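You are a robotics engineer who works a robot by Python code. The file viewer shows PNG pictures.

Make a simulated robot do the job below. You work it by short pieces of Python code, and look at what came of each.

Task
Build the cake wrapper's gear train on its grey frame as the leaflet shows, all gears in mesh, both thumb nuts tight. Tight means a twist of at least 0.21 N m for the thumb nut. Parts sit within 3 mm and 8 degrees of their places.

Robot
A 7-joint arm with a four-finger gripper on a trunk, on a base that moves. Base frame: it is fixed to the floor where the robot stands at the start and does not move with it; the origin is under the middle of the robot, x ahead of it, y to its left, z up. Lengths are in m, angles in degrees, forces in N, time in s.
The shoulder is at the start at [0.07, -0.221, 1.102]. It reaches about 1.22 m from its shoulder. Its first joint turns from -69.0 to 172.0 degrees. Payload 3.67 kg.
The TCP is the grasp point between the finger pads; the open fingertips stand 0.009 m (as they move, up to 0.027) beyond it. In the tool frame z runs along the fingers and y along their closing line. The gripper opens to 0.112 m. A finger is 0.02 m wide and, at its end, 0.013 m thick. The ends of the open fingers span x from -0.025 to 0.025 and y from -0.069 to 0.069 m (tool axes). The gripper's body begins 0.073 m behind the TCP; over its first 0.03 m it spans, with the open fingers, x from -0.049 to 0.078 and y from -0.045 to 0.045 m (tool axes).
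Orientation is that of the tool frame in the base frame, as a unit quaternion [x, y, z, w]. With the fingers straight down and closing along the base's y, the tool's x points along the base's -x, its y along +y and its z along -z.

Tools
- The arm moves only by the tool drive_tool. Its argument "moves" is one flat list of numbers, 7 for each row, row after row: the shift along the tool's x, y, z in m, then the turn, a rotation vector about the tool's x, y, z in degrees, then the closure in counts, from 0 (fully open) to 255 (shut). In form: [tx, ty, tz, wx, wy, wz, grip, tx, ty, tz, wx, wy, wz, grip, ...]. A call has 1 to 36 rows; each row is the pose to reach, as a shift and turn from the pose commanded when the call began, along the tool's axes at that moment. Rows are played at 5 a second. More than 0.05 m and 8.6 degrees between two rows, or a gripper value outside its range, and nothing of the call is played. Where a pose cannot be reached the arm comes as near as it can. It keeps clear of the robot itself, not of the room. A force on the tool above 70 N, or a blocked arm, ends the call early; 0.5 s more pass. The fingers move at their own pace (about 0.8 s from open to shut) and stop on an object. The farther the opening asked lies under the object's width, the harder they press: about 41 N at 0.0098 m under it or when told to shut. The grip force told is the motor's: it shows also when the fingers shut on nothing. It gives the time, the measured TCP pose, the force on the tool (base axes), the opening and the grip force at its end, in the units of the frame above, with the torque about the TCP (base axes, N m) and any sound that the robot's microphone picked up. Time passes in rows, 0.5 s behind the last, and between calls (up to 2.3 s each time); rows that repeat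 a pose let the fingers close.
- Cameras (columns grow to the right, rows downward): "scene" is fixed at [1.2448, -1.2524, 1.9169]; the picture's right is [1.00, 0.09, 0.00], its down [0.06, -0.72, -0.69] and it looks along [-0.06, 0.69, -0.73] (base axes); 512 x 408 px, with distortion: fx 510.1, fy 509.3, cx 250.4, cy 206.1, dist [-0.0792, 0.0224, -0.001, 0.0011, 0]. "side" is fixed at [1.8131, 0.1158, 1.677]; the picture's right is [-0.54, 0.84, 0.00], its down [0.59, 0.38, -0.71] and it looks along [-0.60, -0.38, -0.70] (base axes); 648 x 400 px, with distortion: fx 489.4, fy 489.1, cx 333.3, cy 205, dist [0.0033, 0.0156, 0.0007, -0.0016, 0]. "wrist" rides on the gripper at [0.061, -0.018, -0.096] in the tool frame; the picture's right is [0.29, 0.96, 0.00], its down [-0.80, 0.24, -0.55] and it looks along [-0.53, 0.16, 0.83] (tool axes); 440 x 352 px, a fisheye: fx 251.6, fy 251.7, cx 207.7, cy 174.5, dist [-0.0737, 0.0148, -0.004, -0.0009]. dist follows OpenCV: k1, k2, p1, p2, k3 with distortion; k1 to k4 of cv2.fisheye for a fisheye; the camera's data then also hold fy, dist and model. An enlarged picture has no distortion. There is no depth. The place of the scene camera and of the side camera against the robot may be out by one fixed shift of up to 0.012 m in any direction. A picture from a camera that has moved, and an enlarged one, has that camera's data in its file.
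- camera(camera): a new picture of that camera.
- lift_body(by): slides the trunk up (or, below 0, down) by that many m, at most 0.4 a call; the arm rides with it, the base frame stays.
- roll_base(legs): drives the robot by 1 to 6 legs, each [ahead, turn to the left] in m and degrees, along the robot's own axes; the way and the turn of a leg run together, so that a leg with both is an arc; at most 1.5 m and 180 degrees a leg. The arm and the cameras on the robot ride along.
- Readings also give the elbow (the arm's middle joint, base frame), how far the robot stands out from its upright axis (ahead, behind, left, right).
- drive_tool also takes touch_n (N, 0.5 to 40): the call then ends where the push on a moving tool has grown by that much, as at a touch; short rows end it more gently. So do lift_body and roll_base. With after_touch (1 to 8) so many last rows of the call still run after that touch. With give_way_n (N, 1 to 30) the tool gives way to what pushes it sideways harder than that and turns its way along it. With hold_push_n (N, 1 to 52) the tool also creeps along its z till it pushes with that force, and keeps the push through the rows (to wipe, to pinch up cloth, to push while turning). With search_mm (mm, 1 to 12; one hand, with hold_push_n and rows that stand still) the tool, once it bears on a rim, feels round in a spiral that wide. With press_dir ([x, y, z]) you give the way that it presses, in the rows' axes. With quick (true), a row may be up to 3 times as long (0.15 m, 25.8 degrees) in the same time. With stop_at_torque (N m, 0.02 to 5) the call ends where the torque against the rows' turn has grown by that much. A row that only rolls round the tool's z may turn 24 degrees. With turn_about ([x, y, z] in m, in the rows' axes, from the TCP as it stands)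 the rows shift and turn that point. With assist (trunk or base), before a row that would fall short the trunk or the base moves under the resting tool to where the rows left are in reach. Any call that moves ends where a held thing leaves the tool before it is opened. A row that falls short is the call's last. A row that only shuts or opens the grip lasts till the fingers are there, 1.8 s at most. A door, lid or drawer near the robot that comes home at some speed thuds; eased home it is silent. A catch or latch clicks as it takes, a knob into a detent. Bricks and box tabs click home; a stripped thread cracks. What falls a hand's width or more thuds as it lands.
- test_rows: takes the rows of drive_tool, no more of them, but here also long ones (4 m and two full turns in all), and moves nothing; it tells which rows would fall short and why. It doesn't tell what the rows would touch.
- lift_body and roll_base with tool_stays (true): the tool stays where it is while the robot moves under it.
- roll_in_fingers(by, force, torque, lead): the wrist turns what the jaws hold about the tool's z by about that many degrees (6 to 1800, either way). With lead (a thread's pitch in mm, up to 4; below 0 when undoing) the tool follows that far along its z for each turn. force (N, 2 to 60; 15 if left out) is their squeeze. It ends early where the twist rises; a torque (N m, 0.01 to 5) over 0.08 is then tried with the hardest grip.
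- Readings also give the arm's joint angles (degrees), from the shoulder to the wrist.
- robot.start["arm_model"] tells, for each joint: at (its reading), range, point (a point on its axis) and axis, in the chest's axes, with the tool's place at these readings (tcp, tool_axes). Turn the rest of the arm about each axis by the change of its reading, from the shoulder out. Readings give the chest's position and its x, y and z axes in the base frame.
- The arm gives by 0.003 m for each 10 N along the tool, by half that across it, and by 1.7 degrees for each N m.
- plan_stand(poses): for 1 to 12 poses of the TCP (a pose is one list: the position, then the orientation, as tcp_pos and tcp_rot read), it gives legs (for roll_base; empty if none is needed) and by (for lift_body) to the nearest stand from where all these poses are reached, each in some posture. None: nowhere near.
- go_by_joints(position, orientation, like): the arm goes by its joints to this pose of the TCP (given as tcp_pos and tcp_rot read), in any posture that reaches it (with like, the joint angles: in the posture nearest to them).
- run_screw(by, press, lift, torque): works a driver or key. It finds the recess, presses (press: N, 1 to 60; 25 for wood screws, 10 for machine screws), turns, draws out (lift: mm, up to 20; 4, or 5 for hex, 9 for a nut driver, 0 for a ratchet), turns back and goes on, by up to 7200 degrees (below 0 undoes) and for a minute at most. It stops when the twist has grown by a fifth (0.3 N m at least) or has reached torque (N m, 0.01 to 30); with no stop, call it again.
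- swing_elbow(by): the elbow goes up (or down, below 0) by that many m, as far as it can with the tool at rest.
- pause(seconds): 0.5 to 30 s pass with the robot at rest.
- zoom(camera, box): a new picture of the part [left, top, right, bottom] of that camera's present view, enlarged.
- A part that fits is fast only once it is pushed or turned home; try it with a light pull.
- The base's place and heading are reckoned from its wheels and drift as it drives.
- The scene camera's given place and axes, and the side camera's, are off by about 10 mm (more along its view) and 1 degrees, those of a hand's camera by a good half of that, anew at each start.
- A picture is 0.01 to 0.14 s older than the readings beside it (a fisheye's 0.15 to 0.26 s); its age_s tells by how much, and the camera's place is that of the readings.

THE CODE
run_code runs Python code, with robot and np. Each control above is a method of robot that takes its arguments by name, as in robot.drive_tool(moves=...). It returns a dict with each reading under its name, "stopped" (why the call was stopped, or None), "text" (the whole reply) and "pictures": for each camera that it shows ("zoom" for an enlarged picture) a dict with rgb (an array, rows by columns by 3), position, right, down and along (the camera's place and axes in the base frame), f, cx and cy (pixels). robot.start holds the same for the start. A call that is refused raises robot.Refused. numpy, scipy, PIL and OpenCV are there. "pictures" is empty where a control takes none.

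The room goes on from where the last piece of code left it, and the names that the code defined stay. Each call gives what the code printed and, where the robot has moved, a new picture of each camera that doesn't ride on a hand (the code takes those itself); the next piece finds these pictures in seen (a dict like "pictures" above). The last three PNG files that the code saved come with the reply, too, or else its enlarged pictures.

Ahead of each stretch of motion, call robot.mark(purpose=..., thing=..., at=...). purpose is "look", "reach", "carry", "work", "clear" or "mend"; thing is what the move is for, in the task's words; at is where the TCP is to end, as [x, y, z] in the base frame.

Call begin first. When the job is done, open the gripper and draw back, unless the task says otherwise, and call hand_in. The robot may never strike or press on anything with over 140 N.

Request:
begin()

```text
The code runs in /workdir/runs/start0.
clock: 0.0
tcp_pos: [0.6323, 0.0714, 1.1256]
tcp_rot: [0.0, 1.0, -0.001, 0.0]
wrist_force: [0.4, -0.2, -0.8]
ft_torque: [0.03, 0.0, -0.03]
opening: 0.112
grasp_force: 0.0
joint angles: [160.8, -6.4, 28.6, 103.1, -4.4, -57.1, 31.5]
elbow: [0.2683, -0.1452, 1.5764]
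trunk travel left (down, up): [-0.55, 0.29]
robot x, y, heading: [0.0021, -0.0012, 0.1]
stands out: [0.7, 0.28, 0.3, 0.3]
chest position: [-0.0002, 0.0, 1.1012]
chest axes: [[1.0, 0.0, -0.0001], [0.0, 1.0, 0.0001], [0.0001, -0.0001, 1.0]]
at 0 s; pictures: scene, side
```

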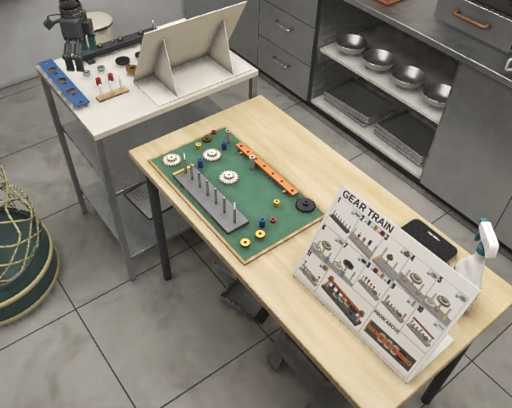

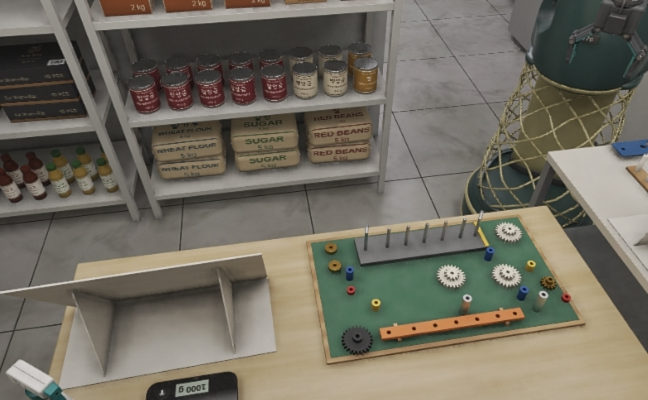

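```python
import json
from PIL import Image
print({k:(v if k!='pictures' else list(v.keys())) for k,v in robot.start.items()})
def save(p,name):
    Image.fromarray(np.asarray(p['rgb']).astype(np.uint8)).save(name)
r=robot.zoom(camera='scene',box=[285,180,490,390])
p=r['pictures']['zoom']; print({k:v for k,v in p.items() if k!='rgb'},p['rgb'].shape); save(p,'a.png')
r=robot.zoom(camera='scene',box=[140,115,335,270])
p=r['pictures']['zoom']; save(p,'b.png')
r=robot.zoom(camera='side',box=[300,195,595,375])
p=r['pictures']['zoom']; save(p,'c.png')
```

```text
{'stopped': None, 'text': 'clock: 0.0\ntcp_pos: [0.6323, 0.0714, 1.1256]\ntcp_rot: [0.0, 1.0, -0.001, 0.0]\nwrist_force: [0.4, -0.2, -0.8]\nft_torque: [0.03, 0.0, -0.03]\nopening: 0.112\ngrasp_force: 0.0\njoint angles: [160.8, -6.4, 28.6, 103.1, -4.4, -57.1, 31.5]\nelbow: [0.2683, -0.1452, 1.5764]\ntrunk travel left (down, up): [-0.55, 0.29]\nrobot x, y, heading: [0.0021, -0.0012, 0.1]\nstands out: [0.7, 0.28, 0.3, 0.3]\nchest position: [-0.0002, 0.0, 1.1012]\nchest axes: [[1.0, 0.0, -0.0001], [0.0, 1.0, 0.0001], [0.0001, -0.0001, 1.0]]', 'clock': 0.0, 'tcp_pos': [0.6323, 0.0714, 1.1256], 'tcp_rot': [0.0, 1.0, -0.001, 0.0], 'wrist_force': [0.4, -0.2, -0.8], 'ft_torque': [0.03, 0.0, -0.03], 'opening': 0.112, 'grasp_force': 0.0, 'joint angles': [160.8, -6.4, 28.6, 103.1, -4.4, -57.1, 31.5], 'elbow': [0.2683, -0.1452, 1.5764], 'trunk travel left (down, up)': [-0.55, 0.29], 'robot x, y, heading': [0.0021, -0.0012, 0.1], 'stands out': [0.7, 0.28, 0.3, 0.3], 'chest position': [-0.0002, 0.0, 1.1012], 'chest axes': [[1.0, 0.0, -0.0001], [0.0, 1.0, 0.0001], [0.0001, -0.0001, 1.0]], 'pictures': ['scene', 'wrist', 'side'], 'arm_model': {'at': [160.78, -6.41, 28.6, 103.12, -4.44, -57.06, 31.45], 'range': [[-66.0, 170.0], [-23.0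, 147.0], [-147.0, 147.0], [2.0, 144.0], [-164.0, 164.0], [-115.0, 115.0], [-172.0, 172.0]], 'point': [[0.0698, -0.136, 0.0001], [0.0698, -0.2213, 0.0001], [0.1209, -0.2039, 0.1465], [0.2696, -0.1458, 0.4757], [0.3979, -0.0706, 0.4227], [0.6317, 0.0723, 0.2453], [0.6317, 0.0723, 0.1903]], 'axis': [[0.0, -1.0, 0.0001], [0.9443, 0.0, -0.3291], [0.3271, 0.1118, 0.9384], [-0.4843, 0.8725, 0.0648], [0.716, 0.4379, -0.5437], [0.5218, -0.8531, 0.0001], [0.0002, -0.0001, -1.0]], 'slides': [False, False, False, False, False, False, False], 'tcp': [0.6317, 0.0723, 0.0238], 'tool_axes': [[-1.0, 0.0, -0.0002], [0.0, 1.0, -0.0001], [0.0002, -0.0001, -1.0]]}}
{'position': array([ 1.2448, -1.2524,  1.9169]), 'right': array([0.9963, 0.086 , 0.    ]), 'down': array([ 0.0624, -0.723 , -0.6881]), 'along': array([-0.0592,  0.6855, -0.7256]), 'f': 968.3, 'cx': -4.7, 'cy': 50.1, 'age_s': 0.096} (410, 512, 3)
at 0 s; pictures: a.png, b.png, c.png
```

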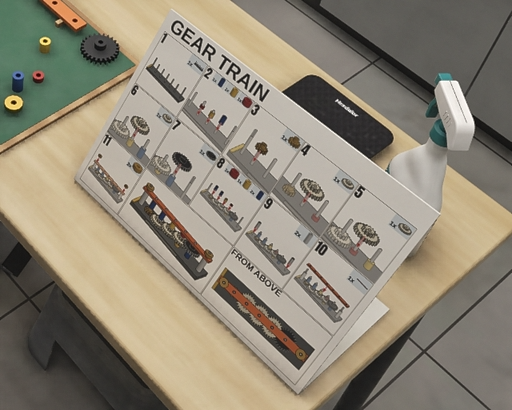

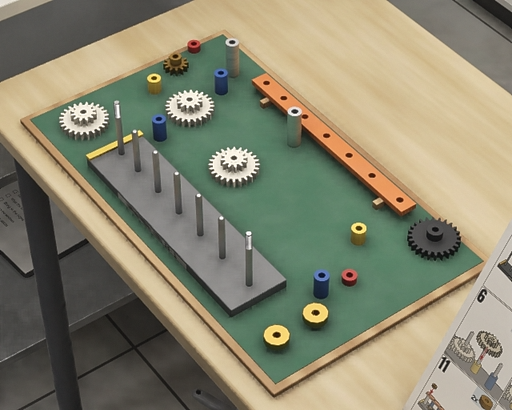

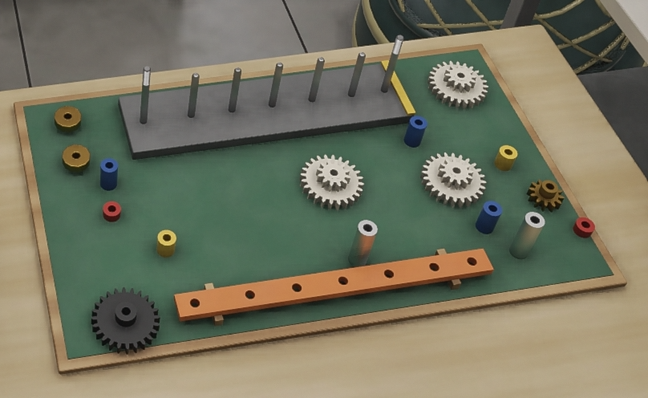

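```python
import cv2
def zoom(cam,box):
    return robot.zoom(camera=cam,box=[int(b) for b in box])['pictures']['zoom']
def ray(p,u,v):
    d=np.array(p['along'])+np.array(p['right'])*(u-p['cx'])/p['f']+np.array(p['down'])*(v-p['cy'])/p.get('fy',p['f'])
    return d/np.linalg.norm(d)
def proj(p,X):
    X=np.asarray(X,float)-np.array(p['position'])
    z=X@np.array(p['along'])
    return np.stack([p['cx']+p['f']*(X@np.array(p['right']))/z, p['cy']+p.get('fy',p['f'])*(X@np.array(p['down']))/z],-1)
z0=zoom('scene',[285,180,490,390])
corn=np.array([[172,9],[441,214],[297,394],[74,179]],float)
nrm=lambda p,uv: np.stack([(uv[:,0]-p['cx'])/p['f'],(uv[:,1]-p['cy'])/p['f']],-1)
cn=nrm(z0,corn)
W,H=2000,1400
Hm=cv2.getPerspectiveTransform(np.float32([[0,0],[W,0],[W,H],[0,H]]),np.float32(cn))
acc=np.zeros((H,W,3));wt=np.zeros((H,W,1))
for x in range(285,470,40):
  for y in range(180,380,32):
    p=zoom('scene',[x,y,min(x+80,511),min(y+64,407)])
    K=np.array([[p['f'],0,p['cx']],[0,p['f'],p['cy']],[0,0,1]])
    M=K@Hm
    im=cv2.warpPerspective(p['rgb'].astype(np.float32),M,(W,H),flags=cv2.INTER_CUBIC|cv2.WARP_INVERSE_MAP)
    m=np.zeros(p['rgb'].shape[:2],np.float32);m[5:-5,5:-5]=1
    m=cv2.warpPerspective(m,M,(W,H),flags=cv2.INTER_LINEAR|cv2.WARP_INVERSE_MAP)[...,None]
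    acc+=im*m;wt+=m
leaf=np.clip(acc/np.maximum(wt,1e-3),0,255).astype(np.uint8)
Image.fromarray(leaf).save('leaf.png')
print(p['f'],p['rgb'].shape)
```

```text
3717.6 (410, 512, 3)
at 0 s; pictures: leaf.png
```

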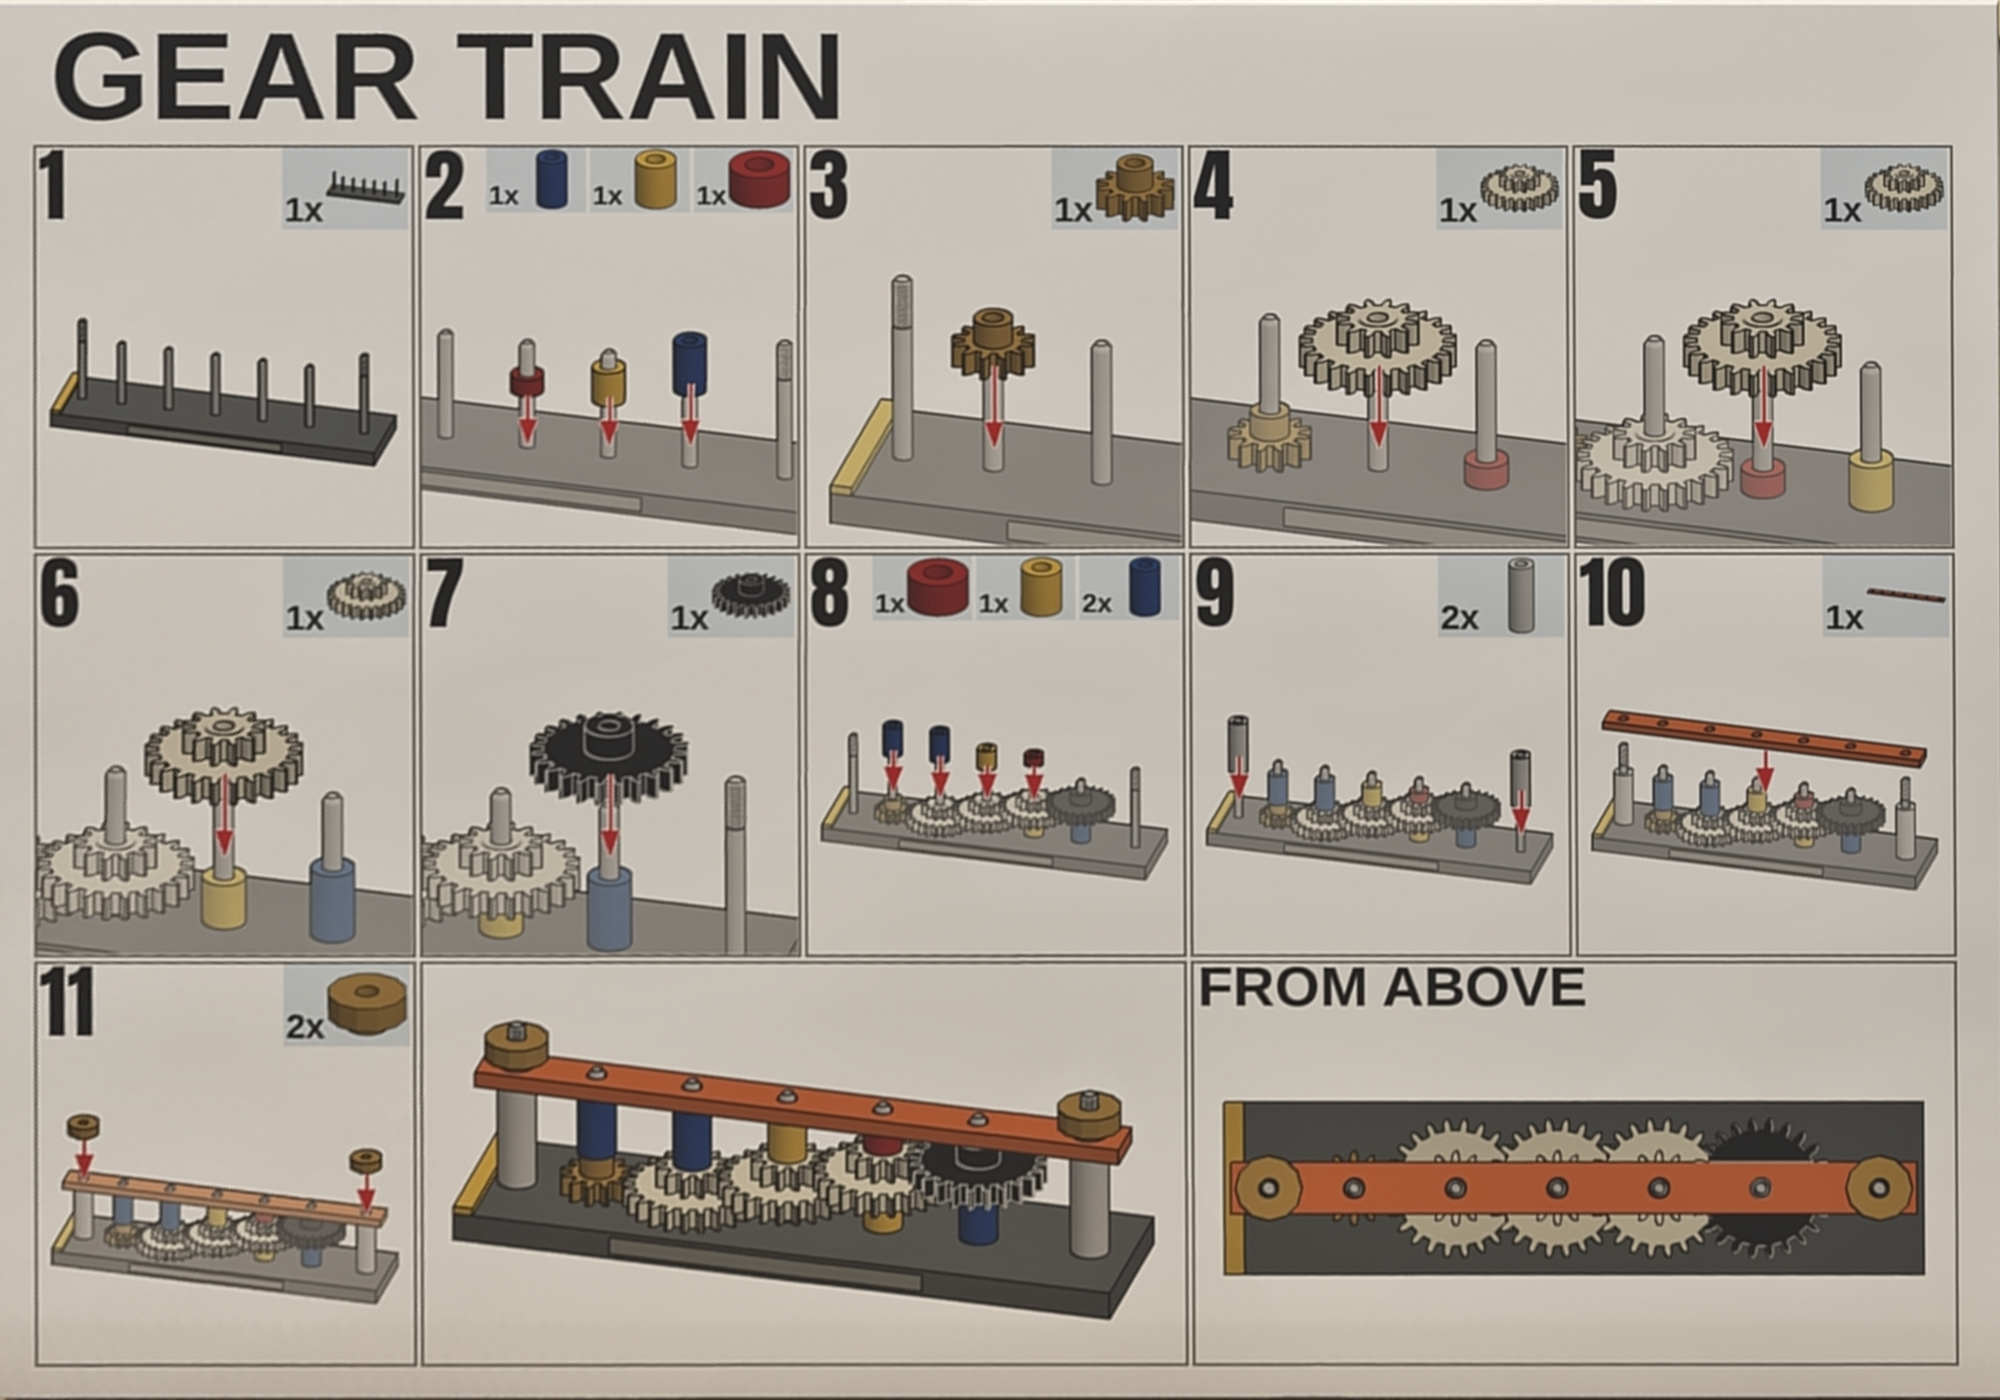

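```python
def mosaic(cam,box,S=6,tile=None):
    # returns an undistorted virtual picture at S x
    full=robot.camera(camera=cam)['pictures'][cam]
    h,w=full['rgb'].shape[:2]
    tw,th=w/6,h/6
    l,t,r_,b=box
    f=full['f']*S
    out=dict(position=full['position'],right=full['right'],down=full['down'],along=full['along'],f=f,cx=(full['cx']-l)*S,cy=(full['cy']-t)*S)
    W,H=int((r_-l)*S),int((b-t)*S)
    acc=np.zeros((H,W,3));wt=np.zeros((H,W,1))
    nx=int(np.ceil(max(r_-l-tw,0)/(tw*.75)))+1; ny=int(np.ceil(max(b-t-th,0)/(th*.75)))+1
    for x in np.linspace(l-2,r_-tw+2,nx+0):
        for y in np.linspace(t-2,b-th+2,ny):
            x0=max(0,x);y0=max(0,y)
            p=zoom(cam,[x0,y0,min(x0+tw,w),min(y0+th,h)])
            s=p['f']/f
            M=np.array([[s,0,p['cx']-s*out['cx']],[0,s,p['cy']-s*out['cy']]])
            im=cv2.warpAffine(p['rgb'].astype(np.float32),M,(W,H),flags=cv2.INTER_CUBIC|cv2.WARP_INVERSE_MAP)
            m=np.zeros(p['rgb'].shape[:2],np.float32);m[4:-4,4:-4]=1
            m=cv2.warpAffine(m,M,(W,H),flags=cv2.INTER_LINEAR|cv2.WARP_INVERSE_MAP)[...,None]
            acc+=im*m;wt+=m
    out['rgb']=np.clip(acc/np.maximum(wt,1e-3),0,255).astype(np.uint8)
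    return out
ms=mosaic('scene',[140,115,335,275],S=8); save(ms,'ms.png')
md=mosaic('side',[300,200,595,372],S=6); save(md,'md.png')
print({k:v for k,v in md.items() if k!='rgb'})
print({k:v for k,v in robot.start['pictures']['wrist'].items() if k!='rgb'})
save(robot.start['pictures']['wrist'],'w.png')
```

```text
{'position': array([1.8131, 0.1158, 1.677 ]), 'right': array([-0.5382,  0.8428,  0.    ]), 'down': array([ 0.5924,  0.3783, -0.7113]), 'along': array([-0.5995, -0.3829, -0.7028]), 'f': 2936.3999999999996, 'cx': 199.80000000000007, 'cy': 30.0}
{'position': array([0.5724, 0.053 , 1.221 ]), 'right': array([-2.881e-01,  9.576e-01, -9.000e-04]), 'down': array([0.7978, 0.2405, 0.5529]), 'along': array([ 0.5296,  0.1586, -0.8332]), 'f': 251.6, 'cx': 207.7, 'cy': 174.5, 'fy': 251.7, 'dist': array([-0.0737,  0.0148, -0.004 , -0.0009]), 'model': 'fisheye', 'age_s': 0.235}
at 0 s; pictures: ms.png, md.png, w.png
```

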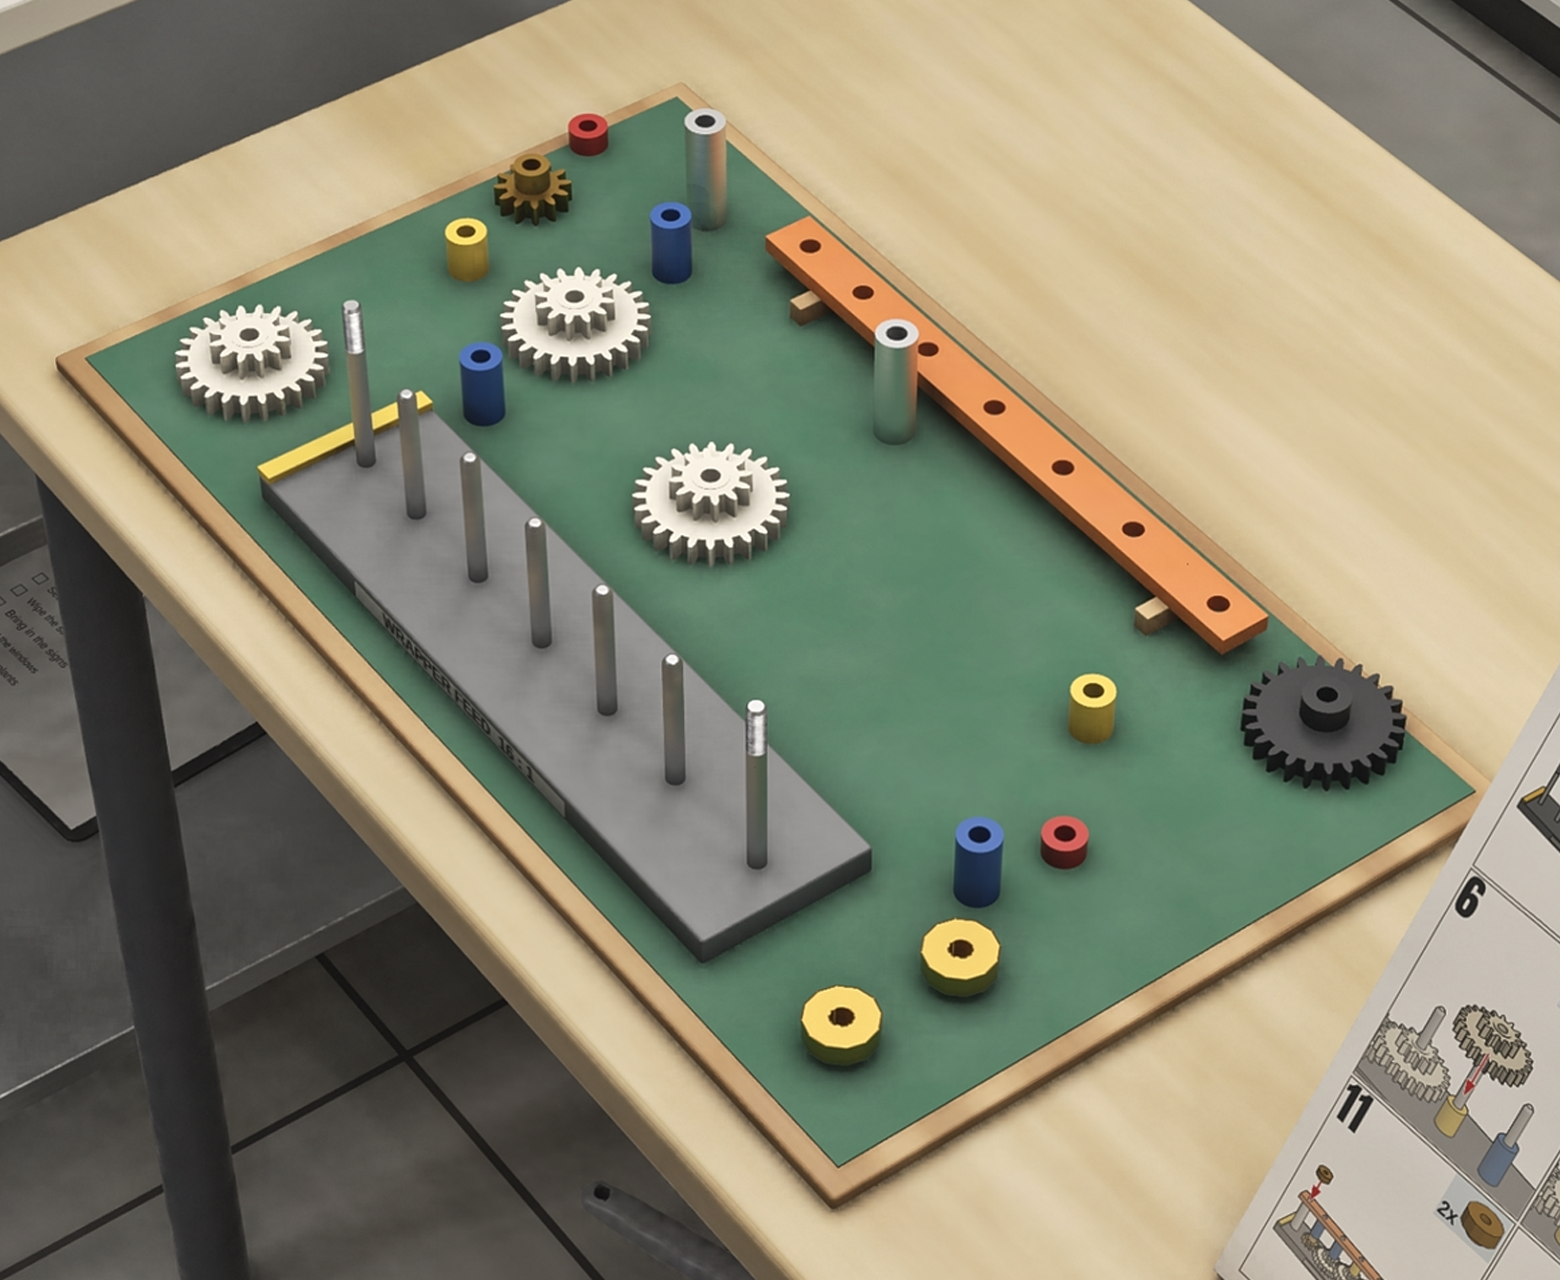

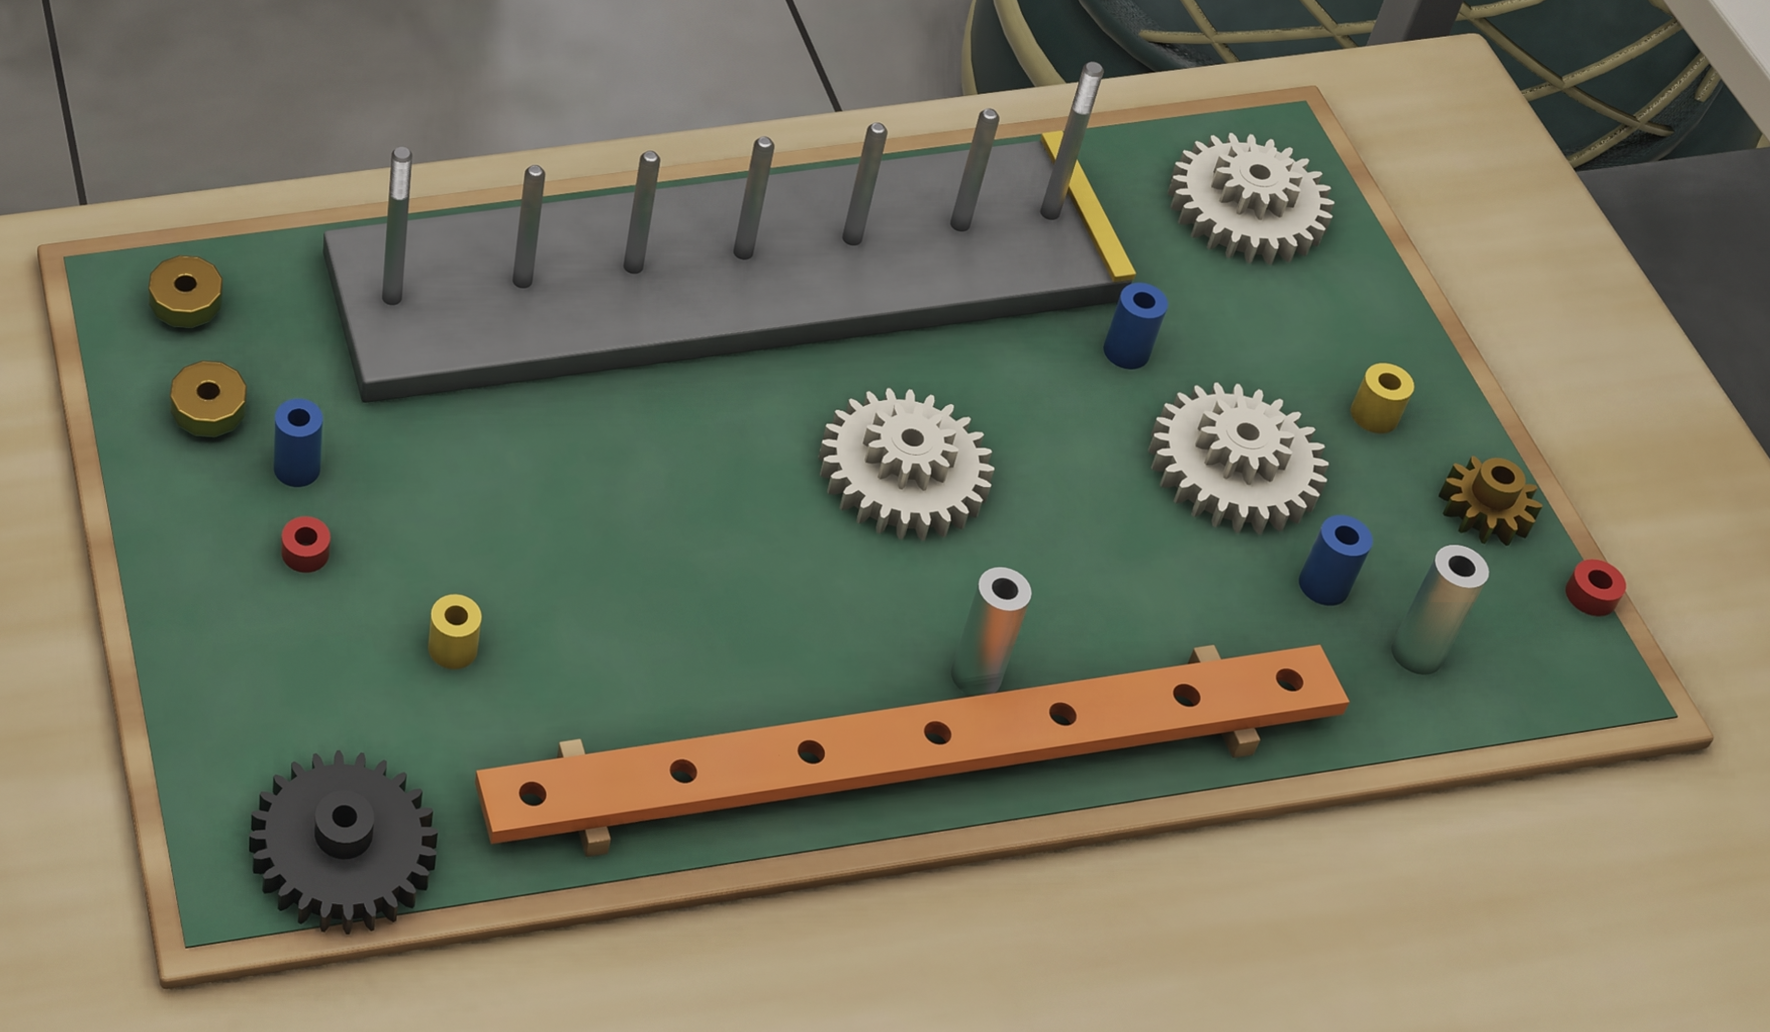

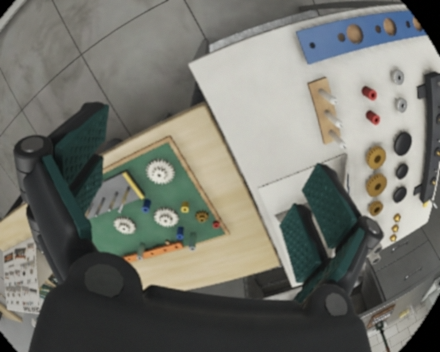

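```python
feat={ # name: scene px, side px
'redA':((588,126),(1599,579)),'pinion':((531,164),(1502,475)),'postA':((705,121),(1461,566)),'blueA':((670,215),(1346,535)),
'yelA':((466,231),(1389,382)),'wA':((249,334),(1260,172)),'wB':((574,296),(1248,431)),'wC':((710,475),(912,437)),
'blueB':((480,356),(1144,300)),'postB':((896,333),(1005,588)),'yelB':((1093,690),(456,615)),'black':((1326,694),(344,816)),
'blueC':((979,834),(298,417)),'redB':((1064,833),(306,536)),'nutA':((960,948),(208,390)),'nutB':((841,1016),(185,283)),
'h0':((810,246),(1289,679)),'h1':((863,292),(1186,695)),'h2':((927,349),(1062,713)),'h3':((994,407),(937,732)),'h4':((1062,467),(810,751)),'h5':((1133,529),(683,770)),'h6':((1218,603),(532,793)),
'p0':((351,304),(1093,67)),'p1':((406,393),(990,113)),'p2':((470,457),(878,127)),'p3':((534,522),(764,141)),'p4':((602,589),(650,156)),'p5':((672,659),(534,171)),'p6':((756,705),(402,152)),
'm0':((87,357),(1306,101)),'m1':((677,97),(1677,716)),'m2':((1475,790),(186,947)),'m3':((838,1167),(65,257)),
'f2':((871,851),(362,383)),'f3':((702,943),(324,232)),
'b0':((766,236),(1321,646)),'b1':((809,216),(1348,701)),'b2':((1267,620),(491,832)),'b3':((1224,643),(477,771)),
}
def refine_hole(p,uv,R=16):
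    g=p['rgb'].astype(float).max(2)
    u,v=int(round(uv[0])),int(round(uv[1]))
    w=g[v-R:v+R+1,u-R:u+R+1]
    lo=np.percentile(w[R-4:R+5,R-4:R+5],50)
    yy,xx=np.mgrid[-R:R+1,-R:R+1]
    hi=np.percentile(w[(xx/15)**2+(yy/12)**2<1],85)
    m=(w<(lo+hi)/2).astype(np.uint8)
    n,lab=cv2.connectedComponents(m,connectivity=4)
    k=lab==lab[R,R]
    return (u+xx[k].mean(),v+yy[k].mean()),k.sum()
obs={}
for n,(a,b) in feat.items():
    if n[0] in 'mf' or n[0]=='p' and n[1].isdigit() or n in('b0','b1','b2','b3'):
        obs[n]=(np.array(a,float),np.array(b,float))
    else:
        a2,na=refine_hole(ms,a); b2,nb=refine_hole(md,b)
        if np.hypot(*(np.array(a2)-a))>2: a2=a
        if np.hypot(*(np.array(b2)-b))>2: b2=b
        obs[n]=(np.array(a2,float),np.array(b2,float))
def tri(rays):
    A=np.zeros((3,3));b=np.zeros(3)
    for o,d in rays:
        P=np.eye(3)-np.outer(d,d);A+=P;b+=P@o
    X=np.linalg.solve(A,b)
    return X,[np.linalg.norm(np.cross(X-o,d)) for o,d in rays]
np.set_printoptions(precision=4,suppress=True,linewidth=160)
for n,(a,b) in obs.items():
    X,e=tri([(ms['position'],ray(ms,*a)),(md['position'],ray(md,*b))])
    print(n,X,np.round(e,4))
save(zoom('scene',[30,0,150,96]),'a.png')
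save(zoom('side',[540,0,648,100]),'b.png')
pw=zoom('wrist',[0,0,440,352]); save(pw,'c.png'); print({k:v for k,v in pw.items() if k!='rgb'})
```

```text
redA [0.9834 0.2163 0.7496] [0.0021 0.0021]
pinion [0.9646 0.1713 0.7614] [0.0022 0.0022]
postA [1.0444 0.1678 0.7941] [0.002 0.002]
blueA [1.0333 0.1291 0.7714] [0.0024 0.0024]
yelA [0.9431 0.1211 0.7623] [0.0024 0.0024]
wA [0.8625 0.0418 0.7648] [0.0027 0.0027]
wB [0.997  0.0819 0.7619] [0.0027 0.0027]
wC [ 1.0696 -0.0269  0.7624] [0.0034 0.0034]
blueB [0.9656 0.0259 0.7741] [0.0028 0.0028]
postB [1.1415 0.0326 0.7943] [0.003 0.003]
yelB [ 1.235  -0.1365  0.7614] [0.0048 0.0048]
black [ 1.3274 -0.1292  0.7596] [0.0054 0.0054]
blueC [ 1.1965 -0.2282  0.7745] [0.0049 0.0049]
redB [ 1.2283 -0.2048  0.7521] [0.0053 0.0053]
nutA [ 1.1931 -0.2714  0.7582] [0.0053 0.0053]
nutB [ 1.152  -0.3088  0.7594] [0.0053 0.0053]
h0 [1.0947 0.1313 0.7562] [0.0027 0.0027]
h1 [1.121  0.1019 0.7562] [0.0029 0.0029]
h2 [1.1523 0.0669 0.7562] [0.0033 0.0033]
h3 [1.1837 0.0319 0.7562] [0.0037 0.0037]
h4 [ 1.215  -0.003   0.7562] [0.004 0.004]
h5 [ 1.2463 -0.038   0.7562] [0.0044 0.0044]
h6 [ 1.2829 -0.0786  0.7561] [0.005 0.005]
p0 [ 0.926  -0.026   0.8445] [0.0024 0.0024]
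p1 [ 0.9517 -0.055   0.8245] [0.0026 0.0026]
p2 [ 0.983  -0.0899  0.8243] [0.0026 0.0026]
p3 [ 1.014  -0.1249  0.8244] [0.0032 0.0032]
p4 [ 1.0454 -0.1595  0.8244] [0.0035 0.0035]
p5 [ 1.0768 -0.1944  0.8243] [0.0038 0.0038]
p6 [ 1.1133 -0.2348  0.8447] [0.0037 0.0037]
m0 [0.7887 0.0438 0.7444] [0.0028 0.0028]
m1 [1.0192 0.2568 0.7371] [0.0019 0.0019]
m2 [ 1.3883 -0.1552  0.7373] [0.0063 0.0063]
m3 [ 1.1562 -0.366   0.7444] [0.0053 0.0053]
f2 [ 1.1551 -0.2231  0.7551] [0.0049 0.0049]
f3 [ 1.0964 -0.2762  0.7574] [0.0047 0.0047]
b0 [1.0745 0.1365 0.7562] [0.0025 0.0025]
b1 [1.0922 0.1521 0.756 ] [0.0026 0.0026]
b2 [ 1.3028 -0.0842  0.7541] [0.0049 0.0049]
b3 [ 1.2855 -0.0999  0.7556] [0.0044 0.0044]
{'position': array([0.5724, 0.053 , 1.221 ]), 'right': array([-0.2881,  0.9576, -0.0009]), 'down': array([0.7978, 0.2405, 0.5529]), 'along': array([ 0.5296,  0.1586, -0.8332]), 'f': 102.6, 'cx': 219.8, 'cy': 219.8, 'age_s': 0.235}
at 0 s; pictures: a.png, b.png, c.png
```

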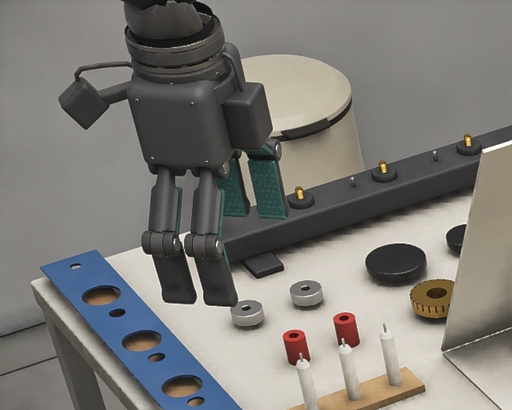

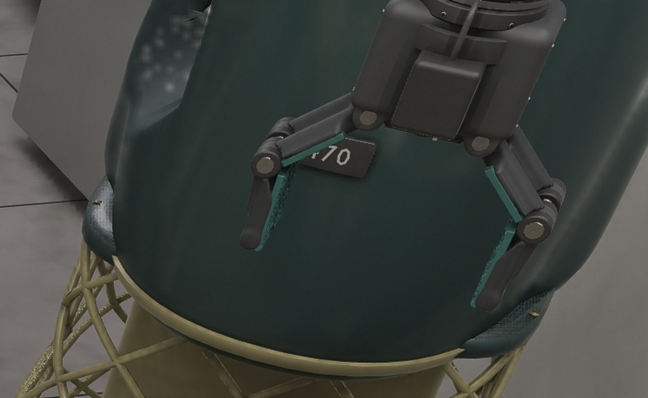

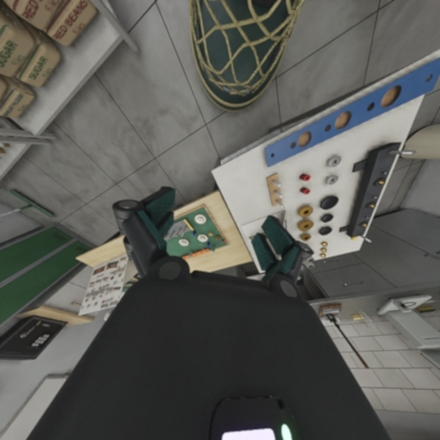

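```python
def onplane(p,uv,z):
    d=ray(p,*uv);o=np.array(p['position']);return o+d*(z-o[2])/d[2]
zs=zoom('scene',[0,0,512,408]); zd=zoom('side',[0,0,648,400])
def topview(p,z,x0,x1,y0,y1,s):
    xs=np.arange(x1,x0,-s);ys=np.arange(y1,y0,-s)
    X=np.stack(list(np.meshgrid(xs,ys,indexing='ij'))+[np.full((len(xs),len(ys)),z)],-1)
    uv=proj(p,X).astype(np.float32)
    im=cv2.remap(p['rgb'],uv[...,0],uv[...,1],cv2.INTER_LINEAR)
    im[((X-p['position'])@p['along'])<0]=0
    for x in np.arange(np.ceil(x0*2)/2,x1,.5): cv2.line(im,(0,int((x1-x)/s)),(im.shape[1],int((x1-x)/s)),(255,0,0),1); cv2.putText(im,'x%.1f'%x,(2,int((x1-x)/s)-2),0,.4,(255,255,0))
    for y in np.arange(np.ceil(y0*2)/2,y1,.5): cv2.line(im,(int((y1-y)/s),0),(int((y1-y)/s),im.shape[0]),(255,0,0),1); cv2.putText(im,'y%.1f'%y,(int((y1-y)/s)+2,12),0,.4,(255,255,0))
    return im
ims=[np.hstack([topview(p,z,-0.9,1.9,-1.6,1.0,0.005) for p in (zs,zd,pw)]) for z in (0.0,0.735)]
Image.fromarray(np.vstack(ims)).save('a.png')
save(zoom('wrist',[270,140,400,300]),'b.png')
save(zoom('wrist',[0,90,130,280]),'c.png')
```

```text
at 0 s; pictures: a.png, b.png, c.png
```

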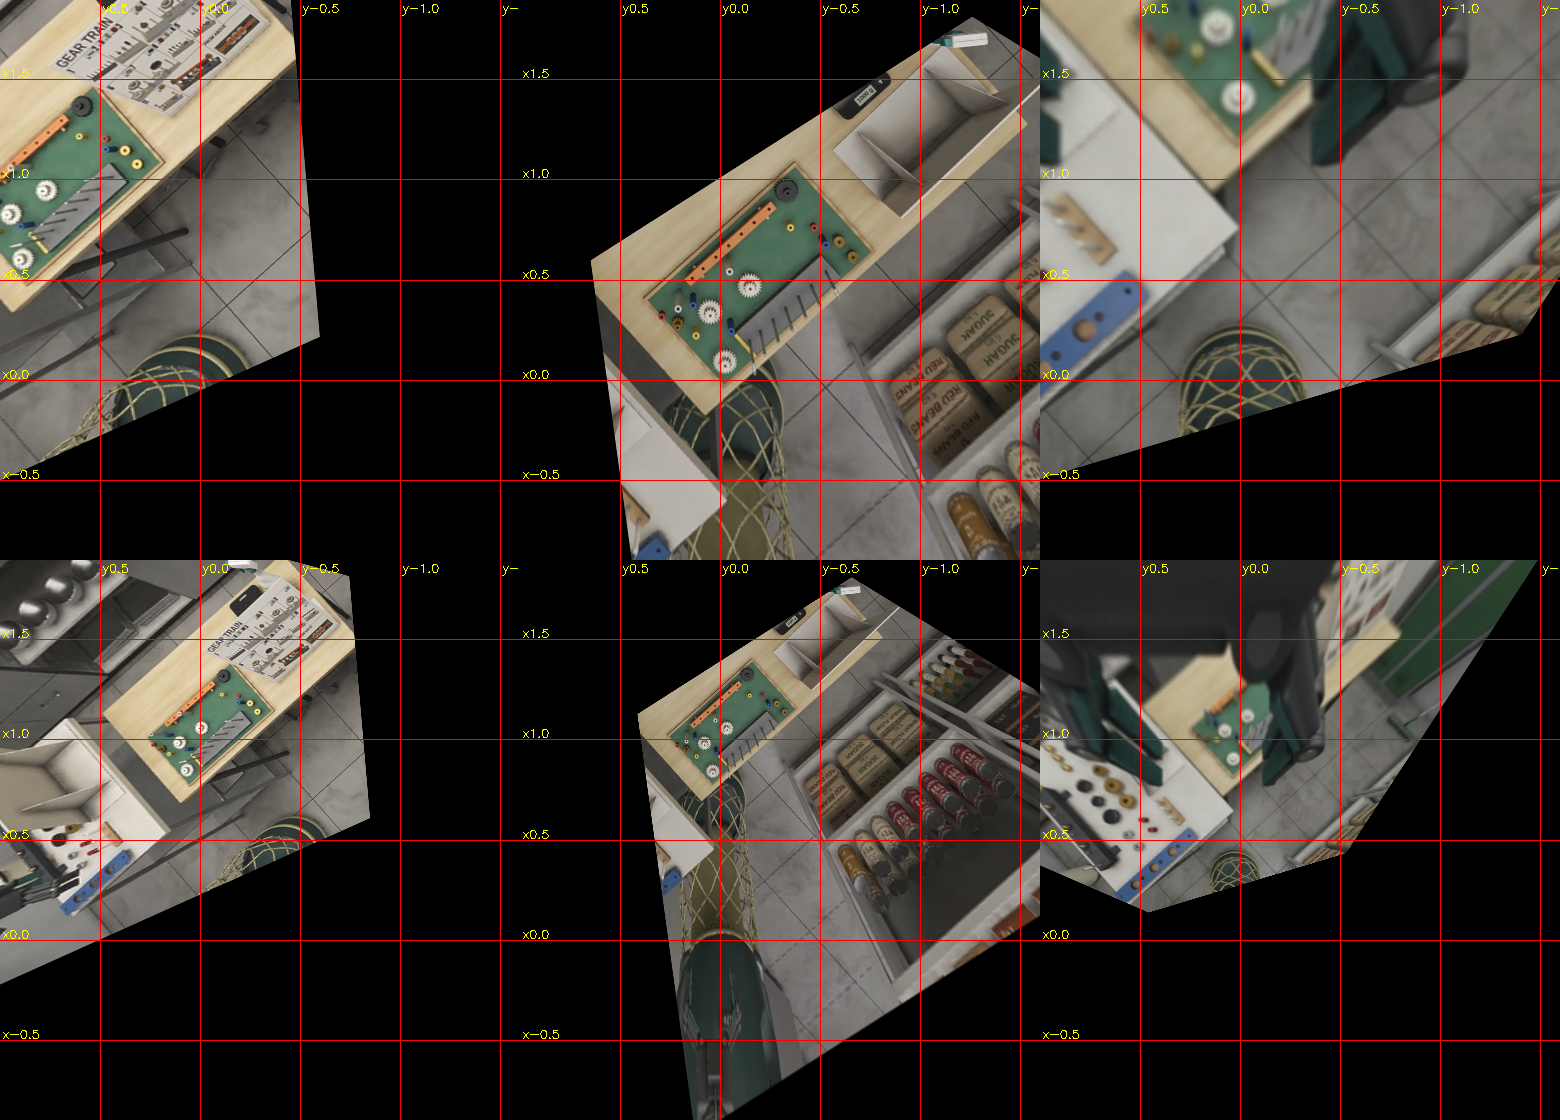

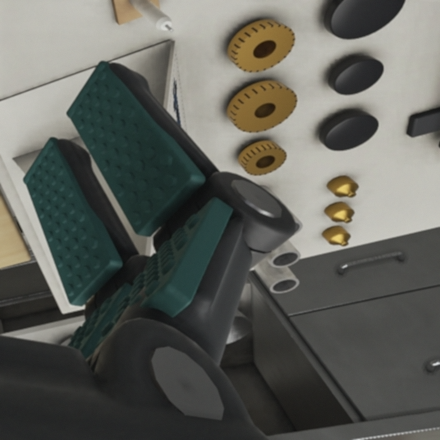

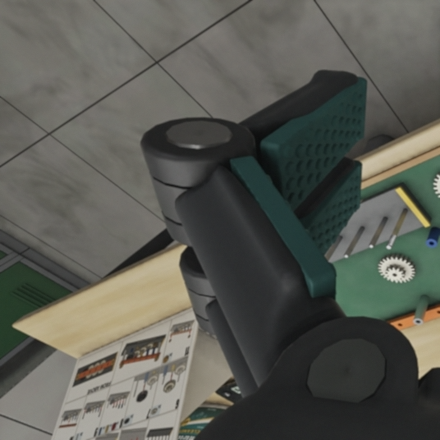

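```python
from scipy.spatial.transform import Rotation as Rot
from scipy.optimize import least_squares
S0=robot.start['pictures']
def ray_raw(p,u,v):
    K=np.array([[p['f'],0,p['cx']],[0,p.get('fy',p['f']),p['cy']],[0,0,1]])
    pt=np.array([[[u,v]]],float)
    if p.get('model')=='fisheye': n=cv2.fisheye.undistortPoints(pt,K,np.array(p['dist']))[0,0]
    elif 'dist' in p: n=cv2.undistortPoints(pt,K,np.array(p['dist']))[0,0]
    else: n=np.array([(u-p['cx'])/p['f'],(v-p['cy'])/p['f']])
    d=p['along']+p['right']*n[0]+p['down']*n[1]
    return d/np.linalg.norm(d)
def pl(p,uv,z):
    d=ray_raw(p,*uv);o=p['position'];return o+d*(z-o[2])/d[2]
U=np.array([0.668,-0.744,0]);V=np.array([0.744,0.668,0])
def sh(n,X): print(n,X,'u,v',round(X@U,3),round(X@V,3))
sh('white corner',tri([(S0['scene']['position'],ray_raw(S0['scene'],97,135)),(S0['side']['position'],ray_raw(S0['side'],548,152)),(S0['wrist']['position'],ray_raw(S0['wrist'],190,63))])[0])
sh('wood corner',tri([(S0['scene']['position'],ray_raw(S0['scene'],129,151)),(S0['side']['position'],ray_raw(S0['side'],546,206))])[0])
sh('white leg',pl(S0['scene'],(132,279),0)); sh('wood leg',pl(S0['scene'],(167,278),0))
sh('shelf post',pl(S0['side'],(381,193),0)); sh('shelf post2',pl(S0['side'],(157,218),0))
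sh('foot1',pl(S0['scene'],(222,300),0));sh('foot2',pl(S0['scene'],(272,368),0))
sh('leaflet top',tri([(S0['scene']['position'],ray_raw(S0['scene'],343,187)),(S0['side']['position'],ray_raw(S0['side'],262,254))])[0])
sh('leaflet bottom',pl(S0['scene'],(293,276),0.735))
AM=robot.start['arm_model']
def fk(q,full=False):
    R=np.eye(3);t=np.zeros(3);pts=[]
    for i in range(7):
        a=np.array(AM['axis'][i]);p=np.array(AM['point'][i])
        pts.append(R@p+t)
        Ri=Rot.from_rotvec(a/np.linalg.norm(a)*np.radians(q[i]-AM['at'][i])).as_matrix()
        t=t+R@(p-Ri@p);R=R@Ri
    o=(R@np.array(AM['tcp'])+t,R@np.array(AM['tool_axes']).T)
    return o+(pts,) if full else o
def Rdown(yaw): # yaw of tool x in the base frame
    c,s=np.cos(np.radians(yaw)),np.sin(np.radians(yaw))
    x=np.array([c,s,0]);z=np.array([0,0,-1.]);return np.stack([x,np.cross(z,x),z],1)
def ik(pos,R,q0):
    rg=np.array(AM['range'])
    def f(q):
        p,Rq=fk(q);return np.r_[(p-pos)*1000,Rot.from_matrix(R.T@Rq).as_rotvec()*300,(q-q0)[:6]*0.002]
    s=least_squares(f,np.clip(q0,rg[:,0]+1,rg[:,1]-1),bounds=(rg[:,0],rg[:,1]))
    return s.x,np.linalg.norm(s.fun[:6])
for bx,by,h in [(0.44,-0.25,20),(0.42,-0.22,0)]:
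    print(bx,by,h)
    Rb=Rot.from_euler('z',h,degrees=True).as_matrix()
    for n,P in dict(p0=(0.926,-0.026,.86),p6=(1.113,-0.235,.86),black=(1.327,-.129,.77),red=(.983,.216,.77),wA=(.86,.04,.77),nut=(1.15,-.31,.77)).items():
        q,e=ik(Rb.T@(np.array(P)-[bx,by,1.101]),Rb.T@Rdown(132),np.array(AM['at']))
        print(n,np.round(q),round(e,2))
save(zoom('scene',[100,180,330,400]),'a.png')
```

```text
white corner [0.6224 0.042  0.8504] u,v 0.385 0.491
wood corner [0.6938 0.096  0.7338] u,v 0.392 0.58
white leg [0.5869 0.0518 0.    ] u,v 0.354 0.471
wood leg [0.7465 0.0722 0.    ] u,v 0.445 0.604
shelf post [ 0.1821 -0.6428 -0.    ] u,v 0.6 -0.294
shelf post2 [ 0.9057 -1.4547  0.    ] u,v 1.687 -0.298
foot1 [ 1.0125 -0.0233  0.    ] u,v 0.694 0.738
foot2 [ 1.2514 -0.3261  0.    ] u,v 1.079 0.713
leaflet top [ 1.4042 -0.2953  0.9958] u,v 1.158 0.847
leaflet bottom [ 1.292  -0.3976  0.735 ] u,v 1.159 0.696
0.44 -0.25 20
p0 [149. -14.  27. 124.  -7. -22. 104.] 0.0
p6 [144.   3.   3. 119.  -9. -25.  77.] 0.0
black [120.   3.   7.  80. -11. -41.  78.] 0.0
red [126. -23.  32.  88. -22. -38. 122.] 0.0
wA [140. -23.  32. 121. -18. -16. 124.] 0.0
nut [135.   8.  -4. 116.  -9. -18.  68.] 0.0
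0.42 -0.22 0
p0 [149. -23.  38. 115.  -7. -28.  97.] 0.0
p6 [139.  -9.  17. 107.  -8. -32.  73.] 0.0
black [112. -15.  16.  61. -11. -52.  74.] 0.0
red [106. -23.  61.  77. -64. -60. 137.] 0.0
wA [133. -23.  48. 113. -49. -29. 142.] 0.0
nut [130.  -5.  10. 103. -10. -27.  67.] 0.0
at 0 s; pictures: a.png
```

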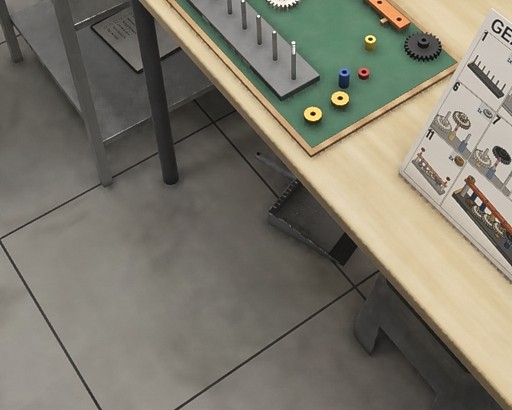

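```python
def sim(legs,s=(0.0021,-0.0012,0.1)):
    x,y,h=s;out=[]
    for d,t in legs:
        for i in range(20):
            hm=np.radians(h+t/40);x+=d/20*np.cos(hm);y+=d/20*np.sin(hm);h+=t/20;out.append((x,y,h))
    return np.array(out)
legs=[[0.06,-41],[0.44,0],[0.07,76]]
o=sim(legs);print(o[-1],o[-1,:2]@U[:2],o[-1,:2]@V[:2])
for n,P in dict(wl=(0.587,0.052),wc=(0.622,0.042),shelf=(0.182,-0.643),wood=(0.7465,0.072)).items(): print(n,np.hypot(o[:,0]-P[0],o[:,1]-P[1]).min())
bx,by,h=o[-1]
Rb=Rot.from_euler('z',h,degrees=True).as_matrix()
for n,P in dict(p0=(0.926,-0.026,.86),p6=(1.113,-0.235,.86),black=(1.327,-.129,.77),red=(.983,.216,.77),wA=(.86,.04,.77),nut=(1.15,-.31,.77)).items():
    q,e=ik(Rb.T@(np.array(P)-[bx,by,1.101]),Rb.T@Rdown(132),np.array(AM['at']))
    print(n,np.round(q),round(e,2))
tcp=np.array([bx,by,0])+Rb@np.array([0.63,0.072,1.125]);sh('tcp',tcp)
```

```text
[ 0.4546 -0.313  35.1   ] 0.5366003262637918 0.1291312166272961
wl 0.3883040340842266
wc 0.3925173596575243
shelf 0.3921143238927694
wood 0.483164141849717
p0 [148.  -9.  19. 127.  -7. -21. 111.] 0.0
p6 [148.   8.  -7. 126.  -9. -21.  81.] 0.0
black [125.  13.  -0.  88. -12. -36.  82.] 0.0
red [127. -19.  20.  90.  -9. -35. 117.] 0.0
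wA [139. -20.  24. 122.  -7. -14. 120.] 0.0
nut [138.  15. -13. 123.  -7. -13.  71.] 0.0
tcp [0.9287 0.1081 1.125 ] u,v 0.54 0.763
at 0 s; pictures: none, as the robot has not moved
```

```python
robot.mark(purpose='reach',thing='gear train parts on the mat',at=[0.929,0.108,1.125])
r=robot.roll_base(legs=legs)
print(r['text'])
last=r
pw=zoom('wrist',[90,50,330,242]); save(pw,'a.png')
save(robot.camera(camera='wrist')['pictures']['wrist'],'b.png')
```

```text
clock: 7.8
tcp_pos: [0.9314, 0.1161, 1.1255]
tcp_rot: [-0.298, 0.955, 0.0, 0.001]
wrist_force: [-0.3, 0.6, 0.0]
ft_torque: [-0.01, 0.01, 0.02]
opening: 0.112
grasp_force: 0.0
joint angles: [160.7, -6.5, 28.6, 103.1, -4.4, -57.0, 31.4]
elbow: [0.7593, -0.2675, 1.5759]
trunk travel left (down, up): [-0.55, 0.29]
robot x, y, heading: [0.4558, -0.3047, 34.5]
stands out: [0.7, 0.28, 0.3, 0.3]
chest position: [0.4543, -0.3042, 1.1025]
chest axes: [[0.822, 0.5694, -0.0003], [-0.5694, 0.822, 0.0004], [0.0005, -0.0002, 1.0]]
at 8 s; pictures: scene, side, a.png, b.png
```

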